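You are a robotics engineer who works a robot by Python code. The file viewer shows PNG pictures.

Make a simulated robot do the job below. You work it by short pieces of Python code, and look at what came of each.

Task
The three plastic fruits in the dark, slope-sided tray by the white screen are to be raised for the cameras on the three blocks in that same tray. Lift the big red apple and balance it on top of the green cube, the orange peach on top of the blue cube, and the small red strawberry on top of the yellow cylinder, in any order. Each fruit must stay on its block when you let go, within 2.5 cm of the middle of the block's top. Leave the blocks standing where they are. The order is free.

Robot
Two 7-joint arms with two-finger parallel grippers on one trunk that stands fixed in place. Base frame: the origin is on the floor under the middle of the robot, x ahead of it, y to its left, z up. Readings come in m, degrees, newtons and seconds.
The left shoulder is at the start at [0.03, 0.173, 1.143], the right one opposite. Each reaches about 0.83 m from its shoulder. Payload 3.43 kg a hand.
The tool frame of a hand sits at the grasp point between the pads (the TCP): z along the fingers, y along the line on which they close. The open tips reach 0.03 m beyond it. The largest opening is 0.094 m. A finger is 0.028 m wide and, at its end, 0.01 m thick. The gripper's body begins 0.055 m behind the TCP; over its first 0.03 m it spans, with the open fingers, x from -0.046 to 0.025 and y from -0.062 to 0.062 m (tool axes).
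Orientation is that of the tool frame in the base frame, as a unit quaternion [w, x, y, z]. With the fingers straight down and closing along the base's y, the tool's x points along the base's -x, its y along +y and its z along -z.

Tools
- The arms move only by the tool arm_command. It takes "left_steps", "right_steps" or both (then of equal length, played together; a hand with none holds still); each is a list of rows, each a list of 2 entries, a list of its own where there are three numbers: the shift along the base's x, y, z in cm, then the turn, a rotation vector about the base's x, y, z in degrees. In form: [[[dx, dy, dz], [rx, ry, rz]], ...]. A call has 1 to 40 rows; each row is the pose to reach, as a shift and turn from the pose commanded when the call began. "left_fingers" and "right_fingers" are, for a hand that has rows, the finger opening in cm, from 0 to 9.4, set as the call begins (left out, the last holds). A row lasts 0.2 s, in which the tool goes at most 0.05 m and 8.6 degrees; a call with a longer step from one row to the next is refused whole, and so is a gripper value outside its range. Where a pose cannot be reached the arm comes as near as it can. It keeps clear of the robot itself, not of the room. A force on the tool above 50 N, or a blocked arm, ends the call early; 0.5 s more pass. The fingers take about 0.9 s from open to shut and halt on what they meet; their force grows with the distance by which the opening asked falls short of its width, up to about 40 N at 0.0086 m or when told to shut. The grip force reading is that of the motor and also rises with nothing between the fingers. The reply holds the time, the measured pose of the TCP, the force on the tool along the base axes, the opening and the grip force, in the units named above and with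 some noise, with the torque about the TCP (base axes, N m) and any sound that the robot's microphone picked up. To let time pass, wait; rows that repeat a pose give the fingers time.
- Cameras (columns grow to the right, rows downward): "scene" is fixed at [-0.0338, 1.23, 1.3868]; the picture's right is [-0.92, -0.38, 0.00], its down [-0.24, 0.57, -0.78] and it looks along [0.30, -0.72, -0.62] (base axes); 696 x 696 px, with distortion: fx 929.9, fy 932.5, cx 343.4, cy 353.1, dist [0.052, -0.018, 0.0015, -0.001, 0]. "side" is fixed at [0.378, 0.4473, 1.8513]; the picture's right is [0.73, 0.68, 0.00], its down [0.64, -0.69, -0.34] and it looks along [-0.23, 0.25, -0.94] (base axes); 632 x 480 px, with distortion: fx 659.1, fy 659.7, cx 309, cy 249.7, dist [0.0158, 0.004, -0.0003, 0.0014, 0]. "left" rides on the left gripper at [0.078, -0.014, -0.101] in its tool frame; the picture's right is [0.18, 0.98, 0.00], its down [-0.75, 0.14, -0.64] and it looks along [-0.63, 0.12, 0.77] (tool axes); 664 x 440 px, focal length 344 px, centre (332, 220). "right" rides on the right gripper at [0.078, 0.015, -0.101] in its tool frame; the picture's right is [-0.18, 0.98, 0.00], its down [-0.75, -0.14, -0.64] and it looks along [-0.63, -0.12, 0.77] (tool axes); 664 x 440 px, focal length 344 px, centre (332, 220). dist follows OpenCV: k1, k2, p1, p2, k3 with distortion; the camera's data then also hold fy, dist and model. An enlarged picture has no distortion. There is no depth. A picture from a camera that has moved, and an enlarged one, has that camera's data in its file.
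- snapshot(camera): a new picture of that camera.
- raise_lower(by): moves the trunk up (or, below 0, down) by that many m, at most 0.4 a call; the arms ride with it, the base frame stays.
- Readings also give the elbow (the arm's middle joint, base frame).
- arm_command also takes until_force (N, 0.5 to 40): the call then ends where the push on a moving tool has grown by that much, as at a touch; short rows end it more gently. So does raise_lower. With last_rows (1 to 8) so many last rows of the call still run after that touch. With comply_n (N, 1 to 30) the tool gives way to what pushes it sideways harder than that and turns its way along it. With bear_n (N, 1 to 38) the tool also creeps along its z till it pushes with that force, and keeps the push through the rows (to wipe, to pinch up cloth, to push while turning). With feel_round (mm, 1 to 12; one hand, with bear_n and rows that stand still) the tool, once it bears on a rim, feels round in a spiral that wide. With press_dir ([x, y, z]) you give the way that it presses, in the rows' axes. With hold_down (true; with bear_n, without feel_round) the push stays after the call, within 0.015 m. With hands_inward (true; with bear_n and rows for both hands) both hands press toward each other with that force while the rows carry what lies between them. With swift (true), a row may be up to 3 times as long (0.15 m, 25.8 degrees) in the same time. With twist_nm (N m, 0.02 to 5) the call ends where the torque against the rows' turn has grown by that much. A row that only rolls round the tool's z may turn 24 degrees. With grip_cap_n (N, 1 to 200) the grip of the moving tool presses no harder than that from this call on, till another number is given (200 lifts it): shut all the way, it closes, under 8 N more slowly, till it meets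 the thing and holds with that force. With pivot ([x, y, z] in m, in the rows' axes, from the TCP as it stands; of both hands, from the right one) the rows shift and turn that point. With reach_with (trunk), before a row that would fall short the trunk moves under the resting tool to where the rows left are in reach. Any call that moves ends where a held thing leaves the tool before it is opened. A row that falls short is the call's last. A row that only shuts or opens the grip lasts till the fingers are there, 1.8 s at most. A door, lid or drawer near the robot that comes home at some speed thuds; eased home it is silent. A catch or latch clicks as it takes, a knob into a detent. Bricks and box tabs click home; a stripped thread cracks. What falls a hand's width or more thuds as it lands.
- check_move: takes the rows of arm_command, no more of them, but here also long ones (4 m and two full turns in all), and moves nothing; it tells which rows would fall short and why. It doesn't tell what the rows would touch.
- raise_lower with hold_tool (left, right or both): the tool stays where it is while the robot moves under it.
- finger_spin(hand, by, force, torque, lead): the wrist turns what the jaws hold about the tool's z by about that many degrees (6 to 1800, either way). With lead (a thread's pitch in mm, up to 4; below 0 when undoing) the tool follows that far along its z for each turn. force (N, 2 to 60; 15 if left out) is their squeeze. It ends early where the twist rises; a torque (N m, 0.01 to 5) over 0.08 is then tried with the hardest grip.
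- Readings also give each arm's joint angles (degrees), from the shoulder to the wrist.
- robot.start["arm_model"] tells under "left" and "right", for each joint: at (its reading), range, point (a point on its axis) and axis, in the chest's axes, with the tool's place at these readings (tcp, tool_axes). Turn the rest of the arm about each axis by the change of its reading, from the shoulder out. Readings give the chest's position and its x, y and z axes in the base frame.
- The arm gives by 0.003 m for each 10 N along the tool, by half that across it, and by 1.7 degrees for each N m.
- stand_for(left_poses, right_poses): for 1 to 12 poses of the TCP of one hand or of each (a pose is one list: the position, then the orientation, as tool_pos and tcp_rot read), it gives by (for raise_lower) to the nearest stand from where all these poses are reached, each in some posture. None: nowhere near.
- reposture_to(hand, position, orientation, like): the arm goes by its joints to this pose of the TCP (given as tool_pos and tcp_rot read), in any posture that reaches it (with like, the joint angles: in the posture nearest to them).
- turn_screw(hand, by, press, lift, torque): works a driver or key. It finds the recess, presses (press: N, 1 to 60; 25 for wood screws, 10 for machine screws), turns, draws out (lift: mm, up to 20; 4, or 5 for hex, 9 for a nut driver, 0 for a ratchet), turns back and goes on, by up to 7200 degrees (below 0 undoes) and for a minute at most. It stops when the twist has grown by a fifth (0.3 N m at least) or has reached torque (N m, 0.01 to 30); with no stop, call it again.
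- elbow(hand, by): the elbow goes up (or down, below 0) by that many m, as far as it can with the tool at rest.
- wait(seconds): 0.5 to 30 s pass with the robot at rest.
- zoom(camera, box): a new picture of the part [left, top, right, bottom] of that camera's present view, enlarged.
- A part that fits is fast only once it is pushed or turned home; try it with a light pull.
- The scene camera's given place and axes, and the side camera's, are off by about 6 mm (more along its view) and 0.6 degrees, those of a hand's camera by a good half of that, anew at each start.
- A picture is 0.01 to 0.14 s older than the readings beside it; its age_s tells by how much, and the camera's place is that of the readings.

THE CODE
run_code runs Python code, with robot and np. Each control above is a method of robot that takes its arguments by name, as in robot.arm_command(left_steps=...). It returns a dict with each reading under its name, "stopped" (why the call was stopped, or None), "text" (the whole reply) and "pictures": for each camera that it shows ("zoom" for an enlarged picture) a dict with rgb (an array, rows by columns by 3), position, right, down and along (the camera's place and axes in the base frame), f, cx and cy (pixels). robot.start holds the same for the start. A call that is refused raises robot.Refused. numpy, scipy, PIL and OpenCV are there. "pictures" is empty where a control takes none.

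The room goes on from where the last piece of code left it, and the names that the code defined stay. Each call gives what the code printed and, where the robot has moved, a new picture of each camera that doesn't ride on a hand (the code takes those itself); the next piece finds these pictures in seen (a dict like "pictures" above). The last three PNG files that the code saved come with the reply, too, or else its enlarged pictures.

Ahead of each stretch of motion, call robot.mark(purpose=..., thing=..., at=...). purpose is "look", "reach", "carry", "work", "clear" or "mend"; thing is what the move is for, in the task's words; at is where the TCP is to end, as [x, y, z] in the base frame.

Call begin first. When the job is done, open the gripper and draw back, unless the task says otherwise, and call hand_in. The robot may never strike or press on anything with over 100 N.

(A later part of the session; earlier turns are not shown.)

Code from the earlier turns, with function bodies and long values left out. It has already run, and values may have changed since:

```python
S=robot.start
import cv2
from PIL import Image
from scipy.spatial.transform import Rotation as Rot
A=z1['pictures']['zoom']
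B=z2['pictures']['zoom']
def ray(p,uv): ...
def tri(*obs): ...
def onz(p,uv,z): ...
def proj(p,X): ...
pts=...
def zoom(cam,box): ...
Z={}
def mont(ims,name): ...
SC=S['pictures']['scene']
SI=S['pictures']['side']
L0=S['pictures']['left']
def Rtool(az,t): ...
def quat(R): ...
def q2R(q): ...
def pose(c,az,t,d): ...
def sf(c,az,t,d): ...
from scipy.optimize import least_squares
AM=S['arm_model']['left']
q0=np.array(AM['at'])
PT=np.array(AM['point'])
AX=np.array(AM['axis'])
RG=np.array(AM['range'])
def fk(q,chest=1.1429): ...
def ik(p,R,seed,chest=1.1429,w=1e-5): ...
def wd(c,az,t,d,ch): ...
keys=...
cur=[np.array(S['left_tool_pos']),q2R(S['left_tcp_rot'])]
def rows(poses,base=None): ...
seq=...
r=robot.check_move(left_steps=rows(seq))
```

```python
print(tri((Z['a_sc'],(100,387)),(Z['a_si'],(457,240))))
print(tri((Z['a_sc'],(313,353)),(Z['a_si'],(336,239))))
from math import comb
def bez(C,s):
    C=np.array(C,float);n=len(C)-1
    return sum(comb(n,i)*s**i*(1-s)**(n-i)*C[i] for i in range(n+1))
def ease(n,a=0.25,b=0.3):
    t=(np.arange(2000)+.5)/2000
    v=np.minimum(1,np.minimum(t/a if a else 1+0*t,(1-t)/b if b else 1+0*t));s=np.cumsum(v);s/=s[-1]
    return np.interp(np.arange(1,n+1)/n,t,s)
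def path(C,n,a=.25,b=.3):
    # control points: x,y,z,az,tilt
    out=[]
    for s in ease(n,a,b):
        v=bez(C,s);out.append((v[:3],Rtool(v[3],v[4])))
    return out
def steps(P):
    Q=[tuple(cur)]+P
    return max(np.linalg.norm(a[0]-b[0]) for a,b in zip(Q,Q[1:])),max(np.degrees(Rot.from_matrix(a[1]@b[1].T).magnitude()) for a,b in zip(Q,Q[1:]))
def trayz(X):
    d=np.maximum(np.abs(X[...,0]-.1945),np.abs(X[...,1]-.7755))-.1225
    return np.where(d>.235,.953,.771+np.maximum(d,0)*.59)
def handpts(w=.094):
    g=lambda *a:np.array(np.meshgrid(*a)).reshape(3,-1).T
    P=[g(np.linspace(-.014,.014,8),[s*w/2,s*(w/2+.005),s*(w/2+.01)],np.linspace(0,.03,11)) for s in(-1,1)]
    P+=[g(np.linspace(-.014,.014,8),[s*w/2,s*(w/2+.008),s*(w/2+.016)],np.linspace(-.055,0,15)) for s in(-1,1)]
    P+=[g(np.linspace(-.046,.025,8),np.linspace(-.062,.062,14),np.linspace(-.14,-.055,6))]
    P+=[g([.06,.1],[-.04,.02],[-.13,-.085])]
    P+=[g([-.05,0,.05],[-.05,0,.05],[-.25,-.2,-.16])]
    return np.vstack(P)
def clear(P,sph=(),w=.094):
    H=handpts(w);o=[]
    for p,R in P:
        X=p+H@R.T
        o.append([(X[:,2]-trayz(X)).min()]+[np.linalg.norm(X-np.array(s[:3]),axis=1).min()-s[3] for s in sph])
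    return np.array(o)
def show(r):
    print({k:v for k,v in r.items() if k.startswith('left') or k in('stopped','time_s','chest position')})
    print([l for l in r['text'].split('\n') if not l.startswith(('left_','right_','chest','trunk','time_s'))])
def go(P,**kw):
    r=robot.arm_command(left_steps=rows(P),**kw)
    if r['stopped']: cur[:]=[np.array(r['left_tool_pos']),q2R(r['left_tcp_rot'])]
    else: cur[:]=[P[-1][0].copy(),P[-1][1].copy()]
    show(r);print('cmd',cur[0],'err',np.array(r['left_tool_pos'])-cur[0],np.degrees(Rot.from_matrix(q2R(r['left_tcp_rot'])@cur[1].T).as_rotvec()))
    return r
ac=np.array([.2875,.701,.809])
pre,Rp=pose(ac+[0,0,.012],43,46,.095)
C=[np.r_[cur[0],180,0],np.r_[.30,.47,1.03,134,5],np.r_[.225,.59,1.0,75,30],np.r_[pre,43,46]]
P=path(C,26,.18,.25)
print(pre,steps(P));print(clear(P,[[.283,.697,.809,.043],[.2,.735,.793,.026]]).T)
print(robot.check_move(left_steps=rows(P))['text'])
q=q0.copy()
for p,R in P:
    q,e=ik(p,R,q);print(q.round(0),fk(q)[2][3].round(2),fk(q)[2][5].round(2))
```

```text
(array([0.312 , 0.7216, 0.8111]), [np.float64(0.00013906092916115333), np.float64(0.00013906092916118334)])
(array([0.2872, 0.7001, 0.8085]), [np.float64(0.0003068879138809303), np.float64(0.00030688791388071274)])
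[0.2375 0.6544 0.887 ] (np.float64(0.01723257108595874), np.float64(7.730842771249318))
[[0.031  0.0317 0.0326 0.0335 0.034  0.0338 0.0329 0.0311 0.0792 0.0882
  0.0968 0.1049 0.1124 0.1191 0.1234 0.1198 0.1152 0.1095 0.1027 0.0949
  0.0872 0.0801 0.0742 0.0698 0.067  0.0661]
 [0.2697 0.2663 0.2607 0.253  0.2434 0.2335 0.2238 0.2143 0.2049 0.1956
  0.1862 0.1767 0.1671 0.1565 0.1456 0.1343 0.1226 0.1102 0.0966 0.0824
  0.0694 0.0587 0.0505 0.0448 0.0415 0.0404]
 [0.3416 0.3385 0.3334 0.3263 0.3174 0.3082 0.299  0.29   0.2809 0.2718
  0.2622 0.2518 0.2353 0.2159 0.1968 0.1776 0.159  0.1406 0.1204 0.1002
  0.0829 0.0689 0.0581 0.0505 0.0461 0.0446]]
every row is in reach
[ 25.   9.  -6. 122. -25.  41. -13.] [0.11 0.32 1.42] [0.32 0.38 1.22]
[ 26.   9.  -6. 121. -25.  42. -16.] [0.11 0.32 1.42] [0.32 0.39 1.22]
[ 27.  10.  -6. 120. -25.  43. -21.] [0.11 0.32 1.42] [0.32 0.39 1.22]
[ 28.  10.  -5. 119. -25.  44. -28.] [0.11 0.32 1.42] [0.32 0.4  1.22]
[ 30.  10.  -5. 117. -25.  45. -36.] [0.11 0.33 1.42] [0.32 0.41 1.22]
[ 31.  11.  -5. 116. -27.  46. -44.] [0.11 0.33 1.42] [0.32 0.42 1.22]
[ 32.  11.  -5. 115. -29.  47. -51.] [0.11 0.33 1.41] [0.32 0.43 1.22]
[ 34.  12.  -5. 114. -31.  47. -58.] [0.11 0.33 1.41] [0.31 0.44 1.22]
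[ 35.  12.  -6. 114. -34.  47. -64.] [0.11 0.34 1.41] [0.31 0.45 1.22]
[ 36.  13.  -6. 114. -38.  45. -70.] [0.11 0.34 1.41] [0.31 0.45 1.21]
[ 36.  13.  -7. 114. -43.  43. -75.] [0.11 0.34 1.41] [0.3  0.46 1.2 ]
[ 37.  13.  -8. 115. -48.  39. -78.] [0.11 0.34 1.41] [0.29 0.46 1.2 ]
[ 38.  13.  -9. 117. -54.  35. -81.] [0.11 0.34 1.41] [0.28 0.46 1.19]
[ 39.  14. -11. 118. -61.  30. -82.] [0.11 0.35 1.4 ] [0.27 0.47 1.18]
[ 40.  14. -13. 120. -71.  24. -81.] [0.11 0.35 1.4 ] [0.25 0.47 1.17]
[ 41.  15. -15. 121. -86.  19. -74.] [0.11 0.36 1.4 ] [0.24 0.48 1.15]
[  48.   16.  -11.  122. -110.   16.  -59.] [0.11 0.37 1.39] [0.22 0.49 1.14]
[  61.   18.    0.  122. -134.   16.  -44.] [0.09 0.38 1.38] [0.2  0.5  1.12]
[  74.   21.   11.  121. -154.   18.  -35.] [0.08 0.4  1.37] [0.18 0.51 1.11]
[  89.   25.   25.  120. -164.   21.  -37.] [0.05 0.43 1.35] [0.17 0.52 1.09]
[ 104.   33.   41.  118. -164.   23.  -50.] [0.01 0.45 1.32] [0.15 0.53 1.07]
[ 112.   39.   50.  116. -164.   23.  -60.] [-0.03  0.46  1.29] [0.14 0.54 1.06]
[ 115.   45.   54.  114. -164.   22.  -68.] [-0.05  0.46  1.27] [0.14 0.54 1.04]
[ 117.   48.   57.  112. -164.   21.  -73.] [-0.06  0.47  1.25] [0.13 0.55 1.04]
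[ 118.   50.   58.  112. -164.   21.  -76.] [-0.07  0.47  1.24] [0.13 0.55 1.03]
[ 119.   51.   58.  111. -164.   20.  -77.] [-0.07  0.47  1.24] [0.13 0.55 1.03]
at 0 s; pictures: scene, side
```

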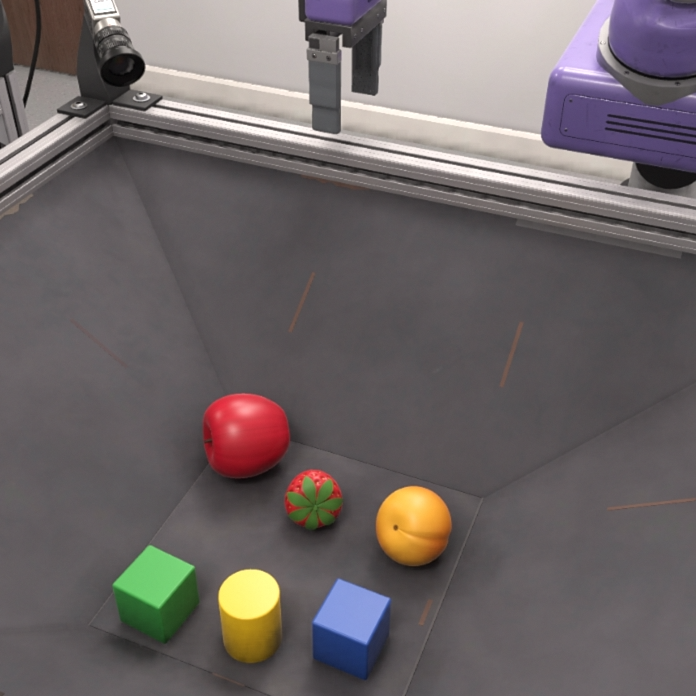

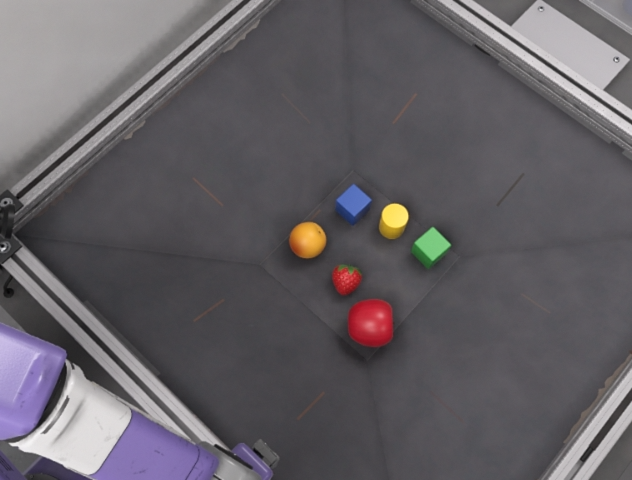

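```python
qt,e=ik(pre,Rp,np.array([55,35,-15,112,-40,-40,-150.]));print(qt,e)
P=[]
d0=cur[0]-fk(q0)[0]
for s in ease(24,.18,.25):
    p,R,_=fk(q0+(qt-q0)*s);P.append((p+d0*(1-s)+np.array([0,0,.03])*4*s*(1-s)**2*1.5,R))
P[-1]=(pre,Rp)
P=[(p,Rot.from_matrix(R).as_matrix()) for p,R in P]
print(steps(P));print(np.c_[np.array([p for p,R in P]),clear(P,[[.283,.697,.809,.043],[.2,.735,.793,.026]])])
keys=[('apple',ac,43,46,.014),('green',[.274,.870,.853],66,46,.014),('straw',[.2,.735,.793],119,48,.02),('yellow',[.194,.861,.846],45,48,.02),('peach',[.11,.734,.802],65,40,.015),('blue',[.122,.838,.845],52,40,.015)]
seq=[]
for nm,c,az,t,d in keys:
    up=np.array([0,0,.04]);c=np.array(c)
    seq+= [pose(c+up,az,t,d),pose(c,az,t,d),pose(c+up,az,t,d+(.06 if c[1]>.8 else 0))]
print(robot.check_move(left_steps=rows(P[1::2]+seq[1:]))['text'])
q=q0.copy()
for p,R in P:
    q,e=ik(p,R,q);print(q.round(0),fk(q)[2][3].round(2),fk(q)[2][5].round(2))
```

```text
[  58.6589   35.835   -21.8085  111.2346  -46.0949  -38.3538 -157.4232] 1.7547917160655973e-07
(np.float64(0.01916646052723274), np.float64(8.12419954929001))
[[ 0.3183  0.3822  1.0137  0.0304  0.2691  0.3412]
 [ 0.32    0.3883  1.0132  0.0292  0.2637  0.3369]
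 [ 0.3225  0.3986  1.012   0.0266  0.255   0.33  ]
 [ 0.3254  0.413   1.0094  0.0221  0.2433  0.3207]
 [ 0.3279  0.4308  1.0051  0.0151  0.2298  0.31  ]
 [ 0.3293  0.4487  0.9996  0.0069  0.2171  0.2998]
 [ 0.3296  0.4666  0.9931 -0.0004  0.2052  0.2902]
 [ 0.3288  0.4842  0.9858  0.0445  0.1941  0.2811]
 [ 0.3269  0.5015  0.9778  0.0468  0.1833  0.2709]
 [ 0.324   0.5185  0.9693  0.0492  0.1714  0.2492]
 [ 0.3201  0.5348  0.9605  0.0517  0.1521  0.2234]
 [ 0.3152  0.5506  0.9514  0.0547  0.1282  0.1975]
 [ 0.3095  0.5657  0.9424  0.0583  0.1055  0.1727]
 [ 0.3029  0.5801  0.9334  0.0625  0.0841  0.1492]
 [ 0.2955  0.5936  0.9248  0.0675  0.0657  0.1276]
 [ 0.2873  0.6063  0.9165  0.0734  0.0512  0.1083]
 [ 0.2785  0.618   0.9089  0.0801  0.0415  0.0918]
 [ 0.2691  0.6287  0.9019  0.0853  0.0352  0.0779]
 [ 0.2599  0.6375  0.8963  0.079   0.0325  0.0643]
 [ 0.2521  0.6442  0.8924  0.074   0.0332  0.0548]
 [ 0.2458  0.6489  0.8898  0.0703  0.0355  0.0491]
 [ 0.2412  0.652   0.8881  0.0679  0.038   0.0462]
 [ 0.2384  0.6538  0.8873  0.0665  0.0398  0.0449]
 [ 0.2375  0.6544  0.887   0.0661  0.0404  0.0446]]
every row is in reach
[ 25.   9.  -6. 122. -25.  41. -13.] [0.11 0.32 1.42] [0.32 0.38 1.22]
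[ 26.   9.  -6. 122. -26.  40. -16.] [0.11 0.32 1.42] [0.32 0.39 1.22]
[ 27.  10.  -6. 121. -26.  38. -21.] [0.11 0.32 1.42] [0.31 0.39 1.22]
[ 29.  10.  -6. 121. -27.  36. -27.] [0.11 0.32 1.42] [0.31 0.4  1.21]
[ 31.  11.  -6. 120. -28.  32. -35.] [0.11 0.33 1.42] [0.31 0.41 1.21]
[ 34.  11.  -5. 119. -29.  29. -43.] [0.11 0.33 1.41] [0.3  0.43 1.2 ]
[ 37.  12.  -5. 119. -30.  25. -50.] [0.11 0.34 1.41] [0.29 0.44 1.19]
[ 40.  14.  -5. 118. -32.  21. -57.] [0.11 0.35 1.4 ] [0.29 0.45 1.18]
[ 43.  15.  -4. 118. -35.  17. -64.] [0.11 0.35 1.4 ] [0.28 0.46 1.17]
[ 45.  16.  -4. 118. -38.  13. -70.] [0.12 0.36 1.39] [0.27 0.47 1.16]
[ 47.  18.  -5. 117. -42.   9. -75.] [0.12 0.37 1.39] [0.26 0.48 1.15]
[ 48.  19.  -7. 117. -47.   4. -79.] [0.12 0.37 1.38] [0.25 0.49 1.14]
[ 45.  21. -13. 116. -50.  -2. -83.] [0.13 0.38 1.37] [0.24 0.5  1.12]
[ 43.  24. -19. 116. -51.  -8. -90.] [0.14 0.38 1.37] [0.23 0.51 1.11]
[ 41.  26. -25. 115. -51. -14. -98.] [0.15 0.38 1.36] [0.21 0.52 1.1 ]
[  40.   29.  -29.  115.  -50.  -20. -106.] [0.16 0.39 1.35] [0.2  0.52 1.08]
[  40.   32.  -32.  114.  -50.  -26. -114.] [0.17 0.39 1.34] [0.19 0.53 1.07]
[  41.   34.  -35.  113.  -49.  -31. -122.] [0.17 0.4  1.33] [0.17 0.54 1.06]
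[  41.   37.  -38.  113.  -49.  -36. -129.] [0.18 0.41 1.32] [0.16 0.54 1.05]
[  42.   39.  -39.  112.  -48.  -40. -135.] [0.18 0.41 1.31] [0.15 0.55 1.04]
[  43.   40.  -41.  112.  -48.  -43. -140.] [0.18 0.41 1.3 ] [0.14 0.55 1.04]
[  43.   41.  -42.  111.  -48.  -45. -143.] [0.18 0.42 1.29] [0.13 0.55 1.03]
[  43.   42.  -42.  111.  -48.  -47. -145.] [0.18 0.42 1.29] [0.13 0.55 1.03]
[  43.   42.  -42.  111.  -48.  -47. -145.] [0.18 0.42 1.29] [0.13 0.55 1.03]
at 0 s; pictures: scene, side
```

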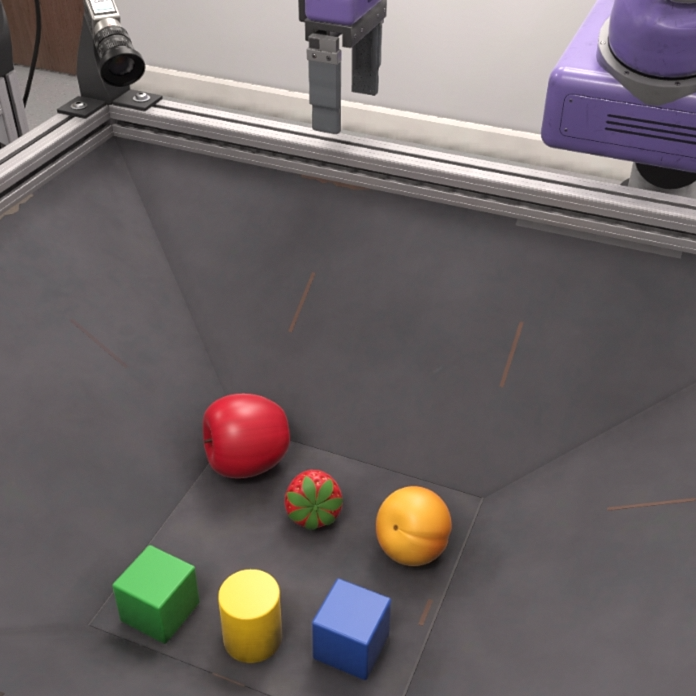

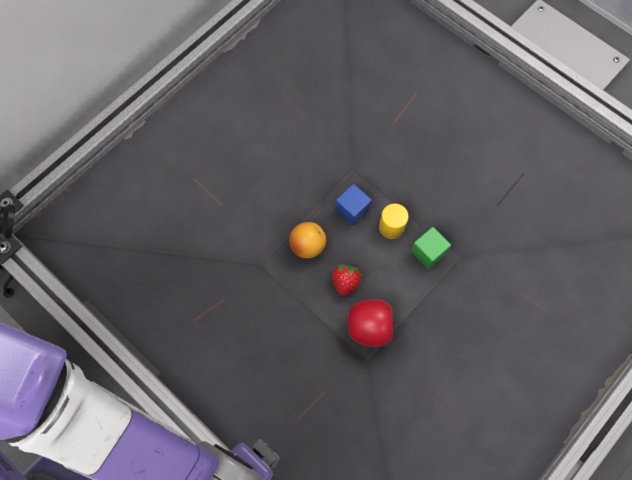

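```python
P=[]
for s in ease(24,.18,.25):
    p,R,_=fk(q0+(qt-q0)*s);P.append((p+d0*(1-s)+np.array([-.01,.03,.105])*4*s*(1-s)**2,Rot.from_matrix(R).as_matrix()))
P[-1]=(pre,Rp)
cl=clear(P,[[.283,.697,.809,.043],[.2,.735,.793,.026]]);print(cl.min(0),steps(P))
t=robot.check_move(left_steps=rows(P[1::2]+seq[1:]))['text'];print(t)
assert cl.min()>.027 and 'every row' in t
robot.mark(purpose='reach',thing='big red apple',at=[float(v) for v in pose(ac,43,46,.014)[0]])
r=go(P,left_fingers=9.4);r_pre=r
print(r['pictures'].keys())
L1=robot.snapshot(camera='left')['pictures']['left']
Image.fromarray(L1['rgb']).resize((1328,880),Image.LANCZOS).save('l.png')
```

```text
[0.0319 0.0339 0.0446] (np.float64(0.021398678091213215), np.float64(8.12419954929001))
every row is in reach
{'stopped': None, 'time_s': 5.2, 'left_tool_pos': [0.2373, 0.655, 0.8853], 'left_tcp_rot': [-0.141, 0.856, 0.339, 0.365], 'left_ft_force': [0.7, 0.5, -0.1], 'left_wrist_torque': [-0.03, 0.0, -0.01], 'left_grip_width': 0.0939, 'left_grip_force': 0.1, 'left_joint angles': [55.6, 36.9, -26.1, 111.1, -46.9, -40.4, -154.5], 'left_elbow': [0.1433, 0.4327, 1.3025], "left joints allow a turn about the tool's z of": [100.0, -360.0], 'chest position': [-0.0001, -0.0, 1.1429]}
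["left joints allow a turn about the tool's z of: [100.0, -360.0]"]
cmd [0.2375 0.6544 0.887 ] err [-0.0002  0.0006 -0.0017] [-0.2205 -0.2738  0.0622]
dict_keys([])
at 5 s; pictures: scene, side, l.png
```

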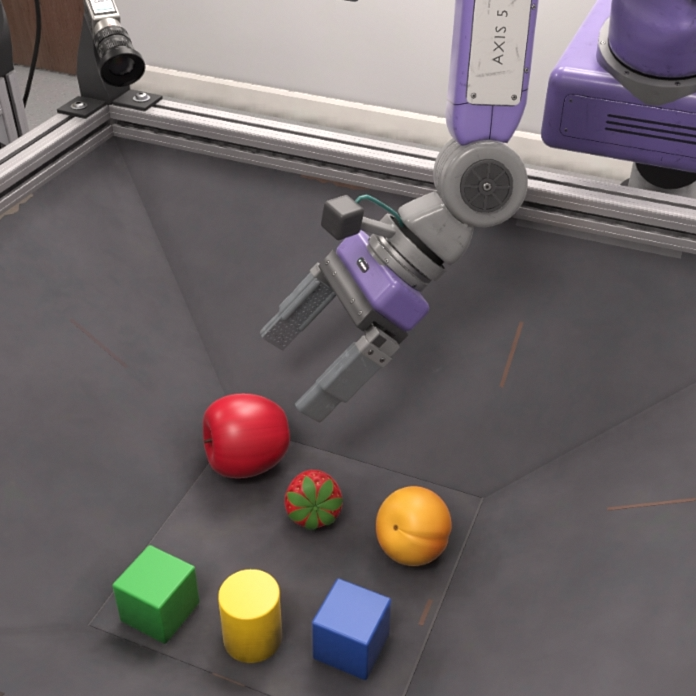

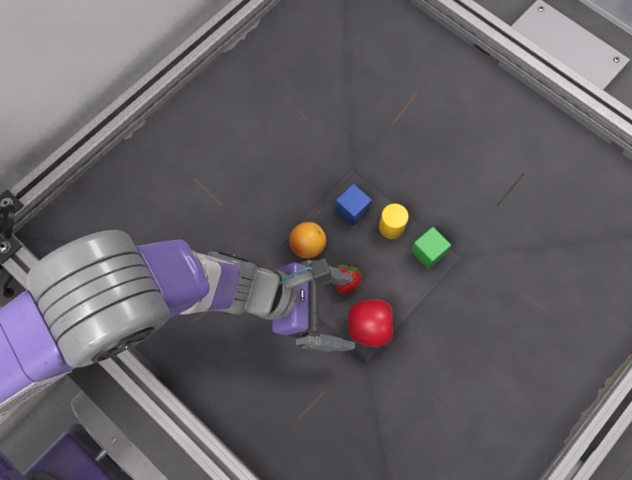

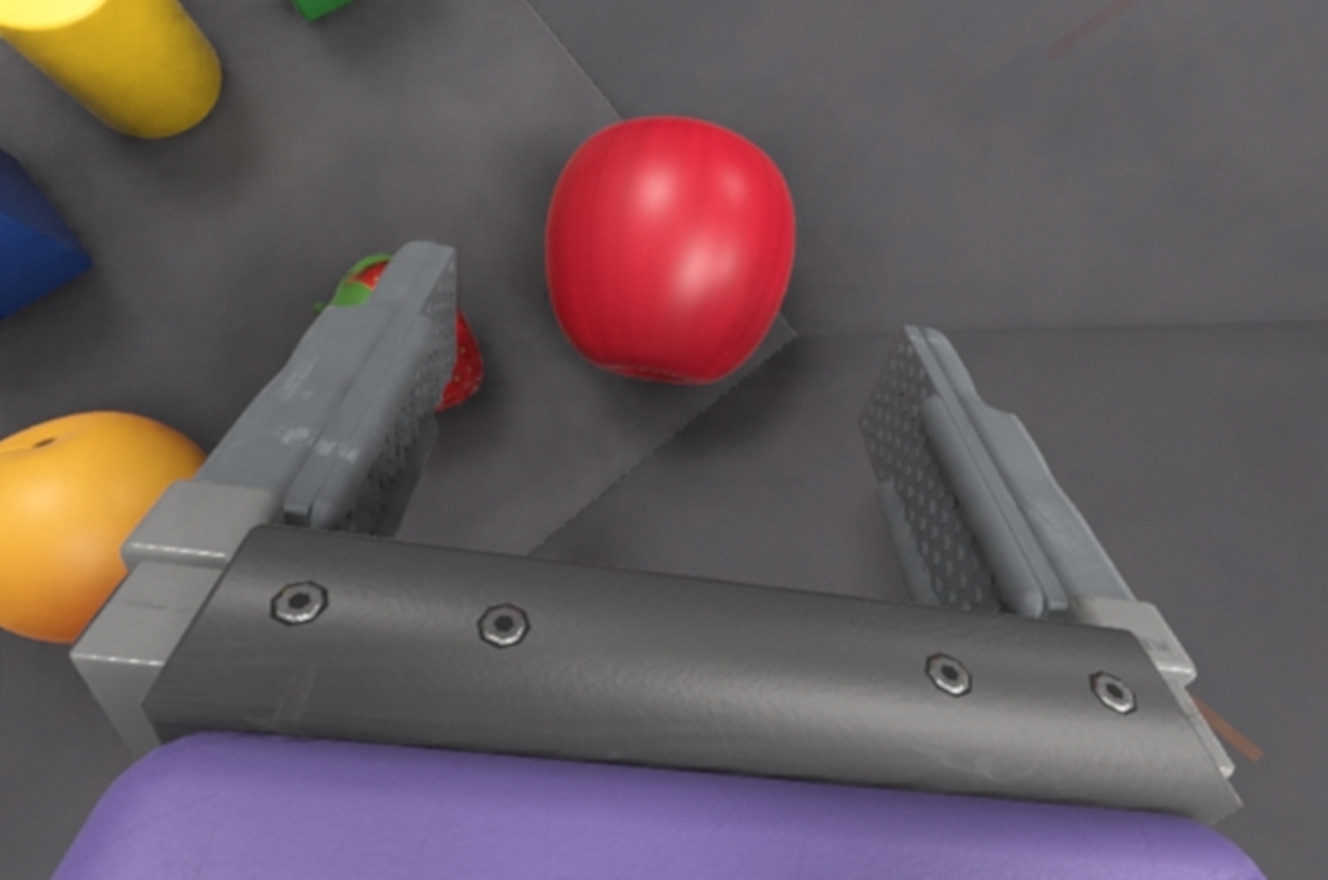

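```python
def meas(r): return np.array(r['left_tool_pos']),q2R(r['left_tcp_rot'])
T1=meas(r_pre);T0=meas(S)
Z['g1_sc']=zoom('scene',[240,240,440,440]);Z['g1_si']=zoom('side',[262,250,412,364])
def overlay(p,X,name=None,scale=1,col=(0,255,255)):
    im=cv2.resize(p['rgb'],None,fx=scale,fy=scale,interpolation=cv2.INTER_CUBIC).copy()
    for u in proj(p,np.array(X)):
        cv2.circle(im,(int(round(u[0]*scale)),int(round(u[1]*scale))),2,col,-1)
    if name: Image.fromarray(im).save(name)
    return im
tips=np.array([[x,y,.03] for x in(-.014,.014) for y in(-.057,-.047,.047,.057)])
W=T1[0]+tips@T1[1].T
mont([overlay(Z['g1_sc'],W),overlay(Z['g1_si'],W)],'g.png')
overlay(L1,np.vstack([W,[[.2872,.7001,.8085],[.1191,.7538,.8164],onz(B,(321,456),.771),[.1414,.8169,.771],[.2474,.8488,.771]]]),'l.png',2)
```

```text
at 5 s; pictures: g.png, l.png
```

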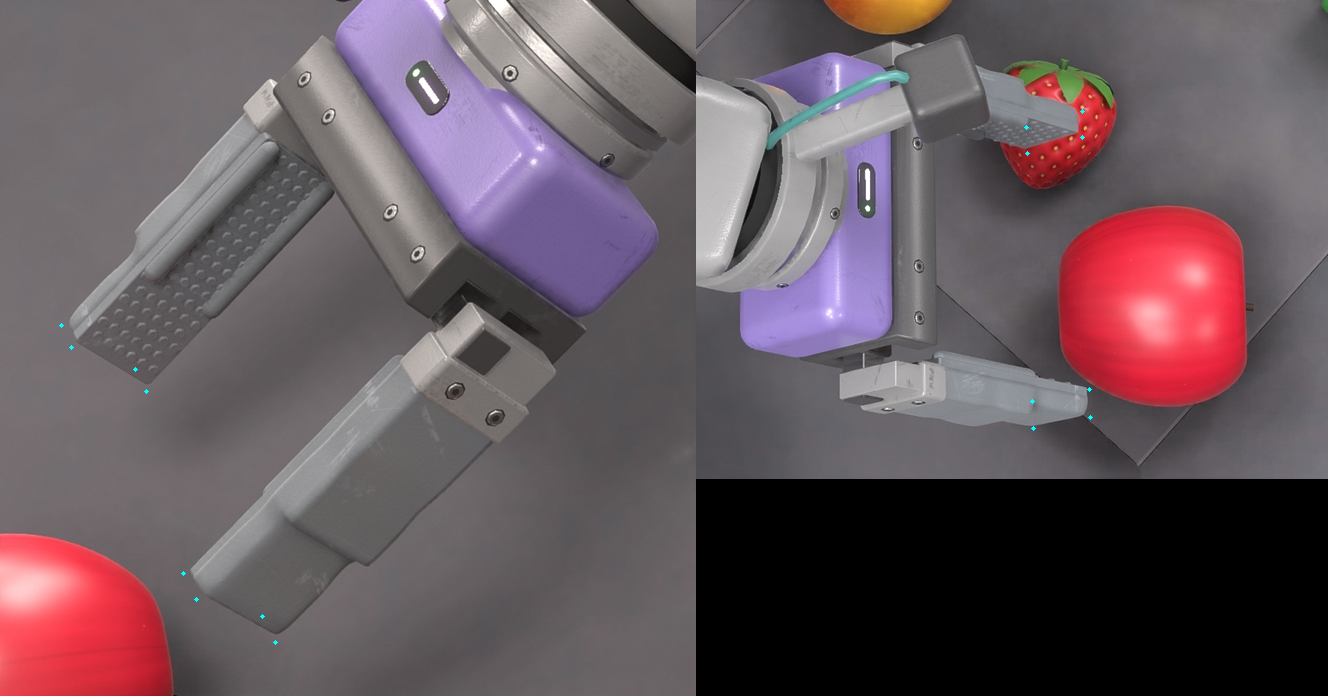

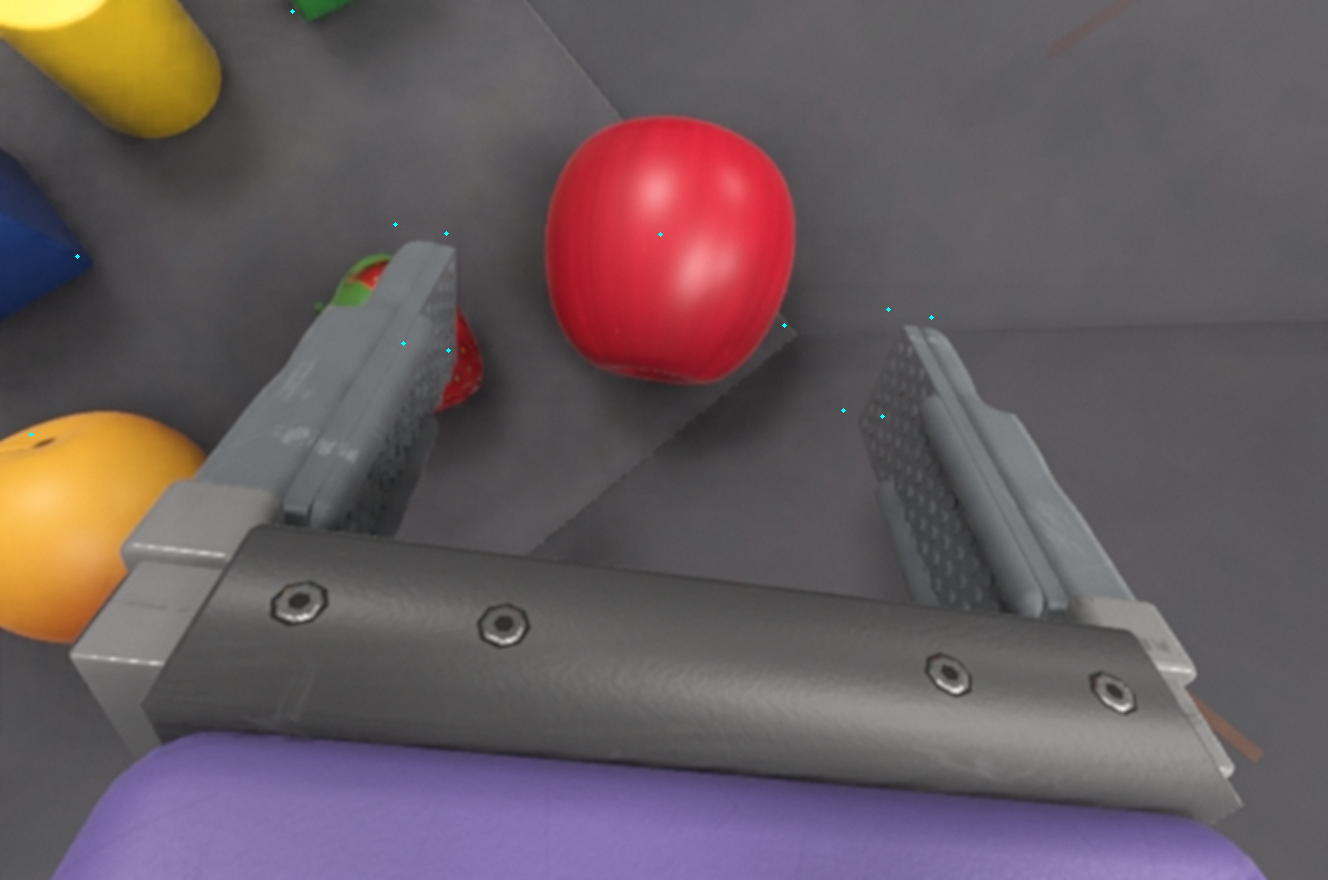

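```python
def corr(p,c):
    M=np.stack([p['right'],p['down'],p['along']],1);q=dict(p)
    q['position']=p['position']+M@c[:3];M2=M@Rot.from_rotvec(c[3:]).as_matrix()
    q['right'],q['down'],q['along']=M2.T;return q
h=lambda u,v:(u/2,v/2)
# tool-fixed observations: (camera index, picture, tool pose, point name, pixel)
TO=[]
for n,u in dict(po=(304,79),pi=(328,116),mi=(390.5,212),mo=(417.5,254),tpm=(151,385),tpp=(77,340),tmp=(190,569)).items():TO.append((0,Z['g1_sc'],T1,n,u))
for n,u in dict(po=(393,168),pi=(426,139),mi=(501,75),mo=(530,50),tmp=(488,442),tmm=(379,425)).items():TO.append((0,Z['g_sc'],T0,n,u))
for n,u in dict(po=(223,318),pi=(223,266.5),mi=(221.5,143),tpp=(390,386),tmp=(383,135),tmm=(328,150)).items():TO.append((1,Z['g1_si'],T1,n,u))
for n,u in dict(po=h(1113,692),pi=h(948,675),mi=h(503,625),mo=h(299,602),tpm=h(860,424),tpp=h(906,326),tmp=h(455,249)).items():TO.append((2,L1,T1,n,u))
SO={k:[(0,A,a),(1,B,b)] for k,(a,b) in pts.items() if k not in('apple','straw','green','blue','astem','pstem','sstem','peach')}
SO['pstem']=[(0,Z['p_sc'],(241,358)),(1,Z['p_si'],(385,193)),(2,L1,h(43,443))]
SO['sstem']=[(0,Z['s_sc'],(355,396)),(1,Z['s_si'],(331,152)),(2,L1,h(316,306))]
SO['astem']=[(0,Z['a_sc'],(100,387)),(1,Z['a_si'],(457,240))]
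SO['peach']=[(0,Z['p_sc'],(346,349)),(1,Z['p_si'],(314,240))]
SO['apple']=[(0,Z['a_sc'],(313,353)),(1,Z['a_si'],(336,239))]
SO['c3']=[(1,Z['a_si'],(293,464)),(2,L1,h(796,335))]
SO['bb']=[(1,Z['p_si'],(585,154)),(2,L1,h(93,263))]
SO['t1']=[(0,SC,(313.5,273)),(1,SI,(298,419)),(2,L0,(498,92))]
SO['t2']=[(0,SC,(291,331)),(1,SI,(324,393)),(2,L0,(550,92))]
def toolpt(n,g):
    return dict(po=[g[0],g[2],g[1]],pi=[g[0],g[3],g[1]],mi=[g[0],-g[3],g[1]],mo=[g[0],-g[2],g[1]],
      tpm=[-g[4],g[6],g[5]],tpp=[g[4],g[6],g[5]],tmp=[g[4],-g[6],g[5]],tmm=[-g[4],-g[6],g[5]])[n]
def bundle():
    global CC,G,XS
    names=list(SO);X0=np.array([tri(*[(p,u) for _,p,u in SO[k]])[0] for k in names])
    g0=np.array([.025,-.06,.04,.022,.014,.03,.047])
    def res(p,X,u,s):
        d=(X-p['position'])@p['along'];return (proj(p,X)-u)/np.hypot(s*p['f']/d,.7)
    def f(x):
        c=x[:18].reshape(3,6);g=x[18:25];X=x[25:].reshape(-1,3);o=[]
        for i,p,T,n,u in TO:o.append(res(corr(p,c[i]),T[0]+T[1]@toolpt(n,g),u,.0005))
        for k,Xk in zip(names,X):
            for i,p,u in SO[k]:o.append(res(corr(p,c[i]),Xk,u,.0005))
        sg=np.array([.004,.004,.008,.008,.008,.008])
        o+=[c[0]/sg,c[1]/sg,c[2]/sg/.6,(g-g0)/[.02,.02,.02,.02,.001,.0007,.0005]]
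        return np.concatenate(o)
    s=least_squares(f,np.r_[np.zeros(18),g0,X0.ravel()],loss='soft_l1',x_scale=.001)
    CC=s.x[:18].reshape(3,6);G=s.x[18:25];XS=dict(zip(names,s.x[25:].reshape(-1,3)))
    print(CC,G,np.sqrt((s.fun**2).mean()),np.abs(s.fun).max())
    for k in names:print(k,XS[k])
bundle()
print('green',np.mean([XS['g_'+k] for k in 'abcd'],0),'blue',np.mean([XS['b_'+k] for k in 'abcd'],0))
print(proj(corr(L1,CC[2]),XS['apple'])*2)
```

```text
[[-0.0011  0.0038 -0.007   0.0036  0.0004 -0.0024]
 [-0.0006  0.0025 -0.0122  0.003   0.0012  0.0051]
 [-0.0019 -0.0016 -0.0005  0.0078 -0.0051 -0.0008]] [ 0.0242 -0.0645  0.0395  0.0217  0.0139  0.0296  0.0477] 0.4386281102530299 1.6292681841921433
yellow [0.1945 0.8636 0.8226]
c1 [0.0712 0.6535 0.7695]
c2 [0.3186 0.9013 0.769 ]
g_a [0.2915 0.8459 0.8132]
g_b [0.2486 0.8512 0.8138]
g_c [0.2543 0.8935 0.8134]
g_d [0.298  0.8891 0.8112]
b_a [0.1414 0.8194 0.8139]
b_b [0.099  0.8191 0.813 ]
b_c [0.1007 0.8626 0.8137]
b_d [0.1444 0.8613 0.8121]
pstem [0.1185 0.7555 0.8152]
sstem [0.1919 0.7505 0.8017]
astem [0.3139 0.7222 0.8087]
peach [0.1094 0.7354 0.8   ]
apple [0.2887 0.7004 0.8062]
c3 [0.3186 0.6534 0.7677]
bb [0.1425 0.8187 0.7696]
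t1 [0.3044 0.5008 0.8576]
t2 [0.3045 0.5601 0.8243]
green [0.2731 0.8699 0.8129] blue [0.1213 0.8406 0.8132]
[672.1005 244.7549]
at 5 s; pictures: none, as the robot has not moved
```

```python
ac=np.array([.2884,.7000,.8075]);bias=np.array([0,-.0004,.0014])
pg,Rg=pose(ac+bias,42.5,46,.014)
C=[np.r_[cur[0],43,46],np.r_[pg-Rg[:,2]*.03+[0,0,.004],42.5,46],np.r_[pg,42.5,46]]
P=path(C,8,.25,.5)
print(steps(P),clear(P,[[.2,.736,.792,.0245]]).min(0))
r=go(P);r_ag0=r
assert not r['stopped']
Z['ag_sc']=zoom('scene',[170,330,360,520]);Z['ag_si']=zoom('side',[296,266,446,380])
L2=robot.snapshot(camera='left')['pictures']['left']
mont([Z['ag_sc']['rgb'],Z['ag_si']['rgb']],'g.png');overlay(corr(L2,CC[2]),[XS['apple']],'l.png',2)
T=meas(r);print('apple in tool',(XS['apple']-T[0])@T[1])
```

```text
(np.float64(0.019834249030466638), np.float64(0.1399200000000133)) [0.0101 0.0108]
{'stopped': None, 'time_s': 7.2, 'left_tool_pos': [0.2809, 0.6915, 0.8178], 'left_tcp_rot': [-0.142, 0.857, 0.335, 0.366], 'left_ft_force': [0.4, 0.3, 0.1], 'left_wrist_torque': [0.01, -0.01, -0.01], 'left_grip_width': 0.0939, 'left_grip_force': 0.0, 'left_joint angles': [57.5, 51.4, -22.1, 92.9, -44.7, -36.4, -151.3], 'left_elbow': [0.1638, 0.4556, 1.2237], "left joints allow a turn about the tool's z of": [100.0, -360.0], 'chest position': [-0.0001, -0.0001, 1.1431]}
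["left joints allow a turn about the tool's z of: [100.0, -360.0]"]
cmd [0.281  0.6928 0.8186] err [-0.0001 -0.0013 -0.0008] [ 0.0655 -0.2263  0.1564]
apple in tool [-0.0002 -0.0013  0.0166]
at 7 s; pictures: scene, side, g.png, l.png
```

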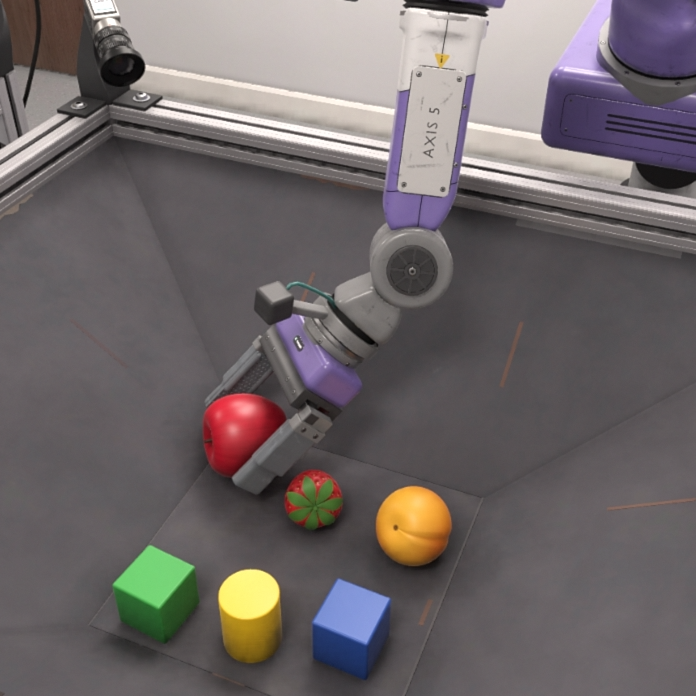

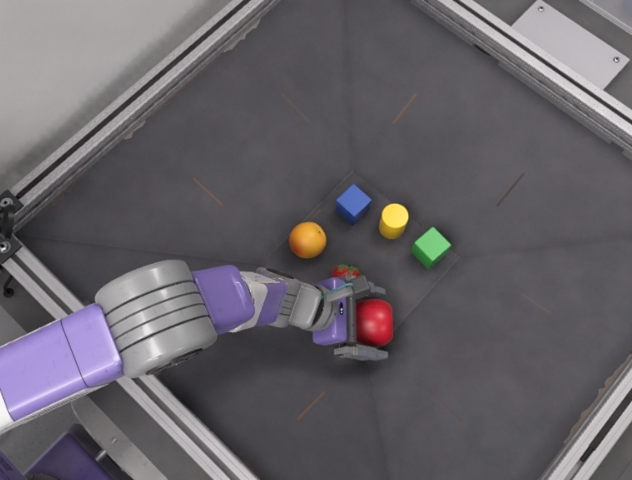

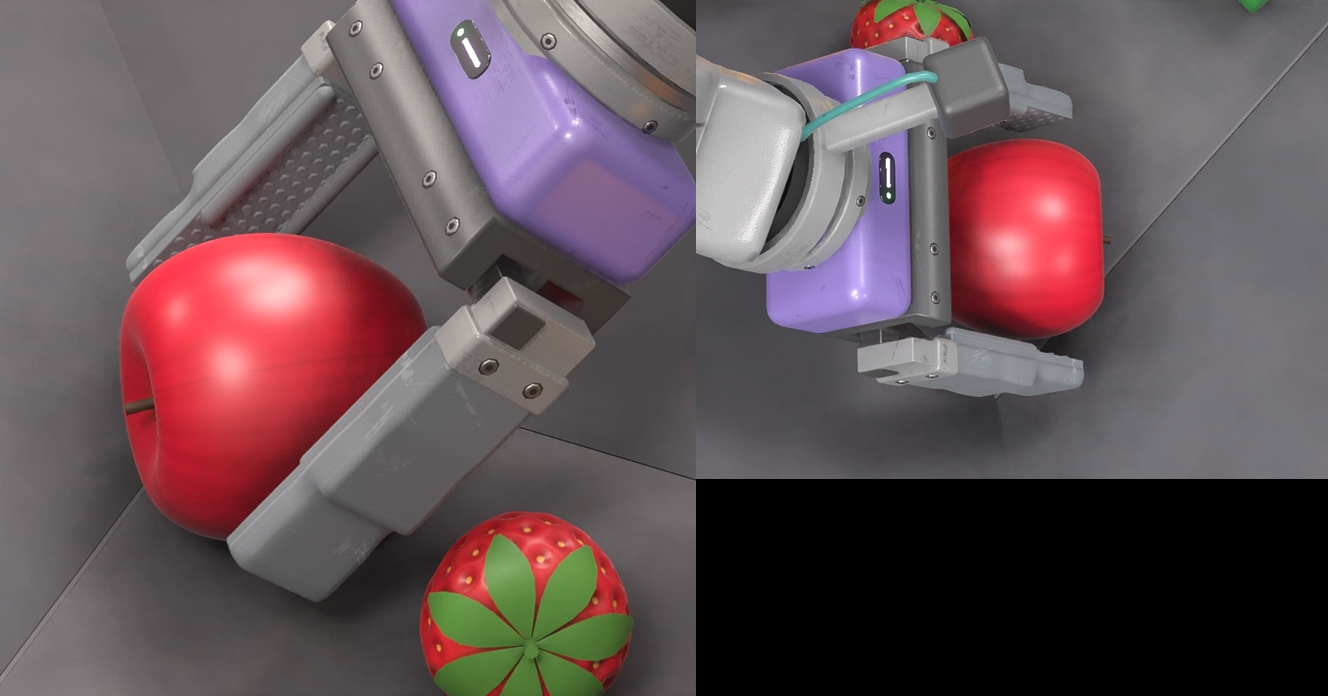

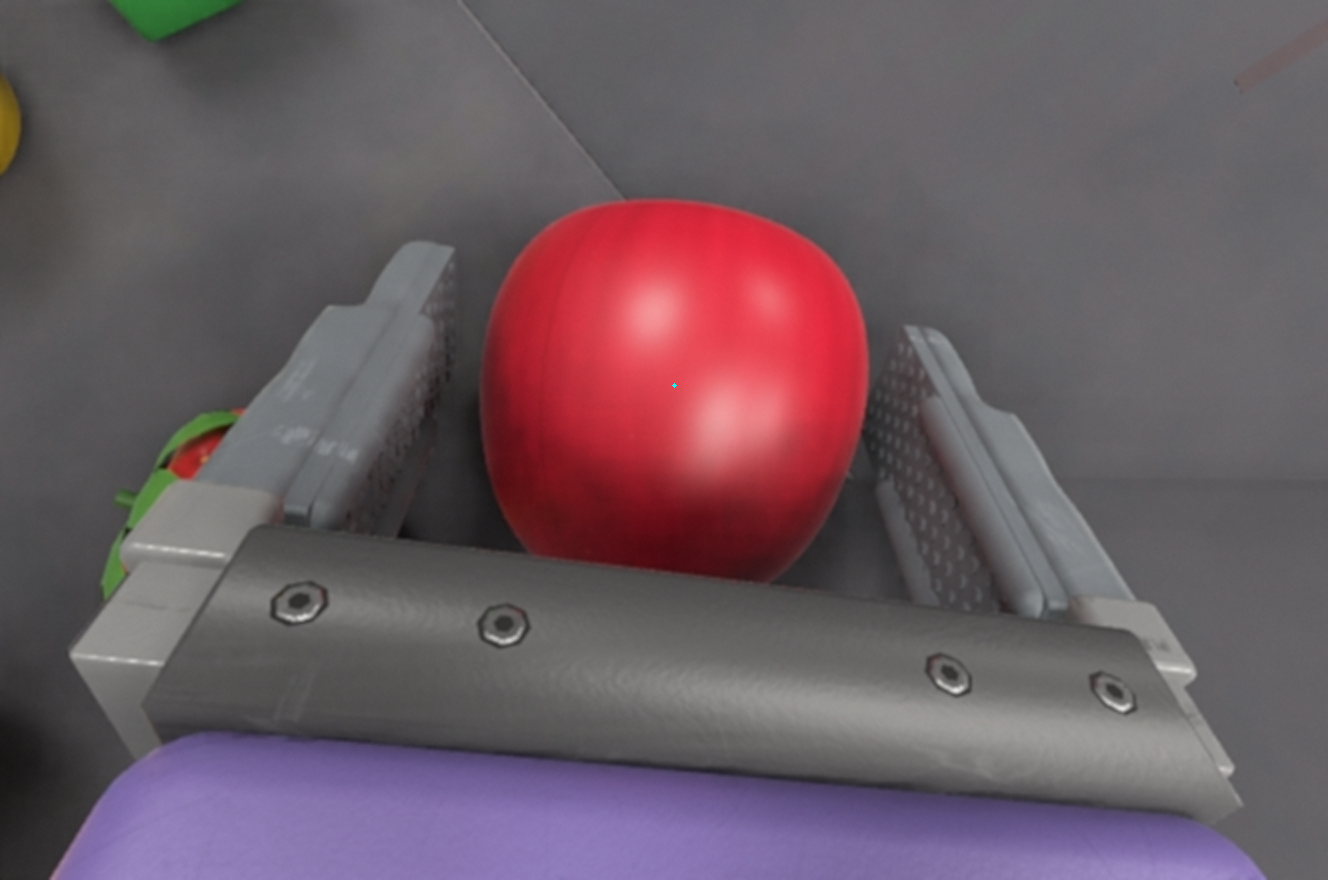

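```python
r=go([tuple(cur)],left_fingers=0,grip_cap_n=15);r_ag=r
assert .07<r['left_grip_width']<.083
Ta=meas(r);a_tool=(XS['apple']-Ta[0])@Ta[1];a_tool[1]=0;print(a_tool)
L3=robot.snapshot(camera='left')['pictures']['left']
green=np.array([.2731,.8699,.8129]);FLOOR=.769
u=lambda az:np.array([np.cos(np.radians(az)),np.sin(np.radians(az)),0])
Rt=Rtool(66,46)
a_goal=green+u(66)*.003+[.001,0,0];a_goal[2]=XS['apple'][2]+.044
p_goal=a_goal-Rt@a_tool;ph=p_goal+[0,0,.013]
C=[np.r_[cur[0],42.5,46],np.r_[cur[0]+[0,0,.085],42.5,46],np.r_[ph+[0,-.04,.035],66,46],np.r_[ph,66,46]]
P=path(C,15,.25,.35)
print(p_goal,steps(P),clear(P,[[.2,.736,.792,.0245],[.1945,.8636,.812,.025]],.078).min(0));print(np.array([p+R@a_tool for p,R in P]))
t=robot.check_move(left_steps=rows(P+[(p_goal,Rt)]))['text'];print(t);assert 'every row' in t
robot.mark(purpose='carry',thing='big red apple',at=[float(v) for v in p_goal])
r=go(P);r_ah=r
Z['ah_sc']=zoom('scene',[70,440,290,660]);Z['ah_si']=zoom('side',[350,185,500,299])
L4=robot.snapshot(camera='left')['pictures']['left']
mont([Z['ah_sc']['rgb'],Z['ah_si']['rgb']],'g.png');mont([L3['rgb'],L4['rgb']],'l.png')
```

```text
{'stopped': None, 'time_s': 9.5, 'left_tool_pos': [0.2809, 0.6915, 0.8177], 'left_tcp_rot': [-0.142, 0.857, 0.335, 0.365], 'left_ft_force': [0.1, 0.3, 0.6], 'left_mean force': [-0.16, 0.14, -0.05], 'left_wrist_torque': [0.03, -0.02, 0.0], 'left_grip_width': 0.0758, 'left_grip_force': 12.1, 'left_joint angles': [57.5, 51.4, -22.2, 92.9, -44.7, -36.4, -151.3], 'left_elbow': [0.1638, 0.4556, 1.2237], "left joints allow a turn about the tool's z of": [100.0, -360.0], 'chest position': [-0.0, -0.0, 1.1431]}
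["left joints allow a turn about the tool's z of: [100.0, -360.0]"]
cmd [0.281  0.6928 0.8186] err [-0.0001 -0.0013 -0.0009] [ 0.0273 -0.128   0.1726]
[-0.0001  0.      0.0165]
[0.2705 0.8619 0.8617] (np.float64(0.021871660255047602), np.float64(3.3295202070510777)) [0.0165 0.0181 0.0307]
[[0.2897 0.7008 0.8103]
 [0.2896 0.7018 0.8195]
 [0.2892 0.7056 0.8332]
 [0.2882 0.7152 0.8494]
 [0.2867 0.7301 0.863 ]
 [0.2849 0.7485 0.873 ]
 [0.2829 0.7693 0.8796]
 [0.2808 0.7912 0.8828]
 [0.2789 0.8133 0.8829]
 [0.2773 0.834  0.8802]
 [0.2762 0.8502 0.8757]
 [0.2756 0.8612 0.8709]
 [0.2754 0.868  0.8668]
 [0.2753 0.8715 0.8641]
 [0.2753 0.8726 0.8632]]
every row is in reach
{'stopped': None, 'time_s': 12.9, 'left_tool_pos': [0.2708, 0.8628, 0.8736], 'left_tcp_rot': [-0.212, 0.772, 0.5, 0.329], 'left_ft_force': [-0.6, -0.1, -1.1], 'left_wrist_torque': [-0.03, -0.02, 0.0], 'left_grip_width': 0.0758, 'left_grip_force': 11.9, 'left_joint angles': [83.8, 63.4, 30.7, 47.2, -69.0, 13.8, -144.5], 'left_elbow': [0.0806, 0.4938, 1.15], "left joints allow a turn about the tool's z of": [30.0, -360.0], 'chest position': [0.0001, 0.0001, 1.1429]}
["left joints allow a turn about the tool's z of: [30.0, -360.0]"]
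cmd [0.2705 0.8619 0.8747] err [ 0.0003  0.0009 -0.0011] [ 0.054  -0.1292 -0.181 ]
at 13 s; pictures: scene, side, g.png, l.png
```

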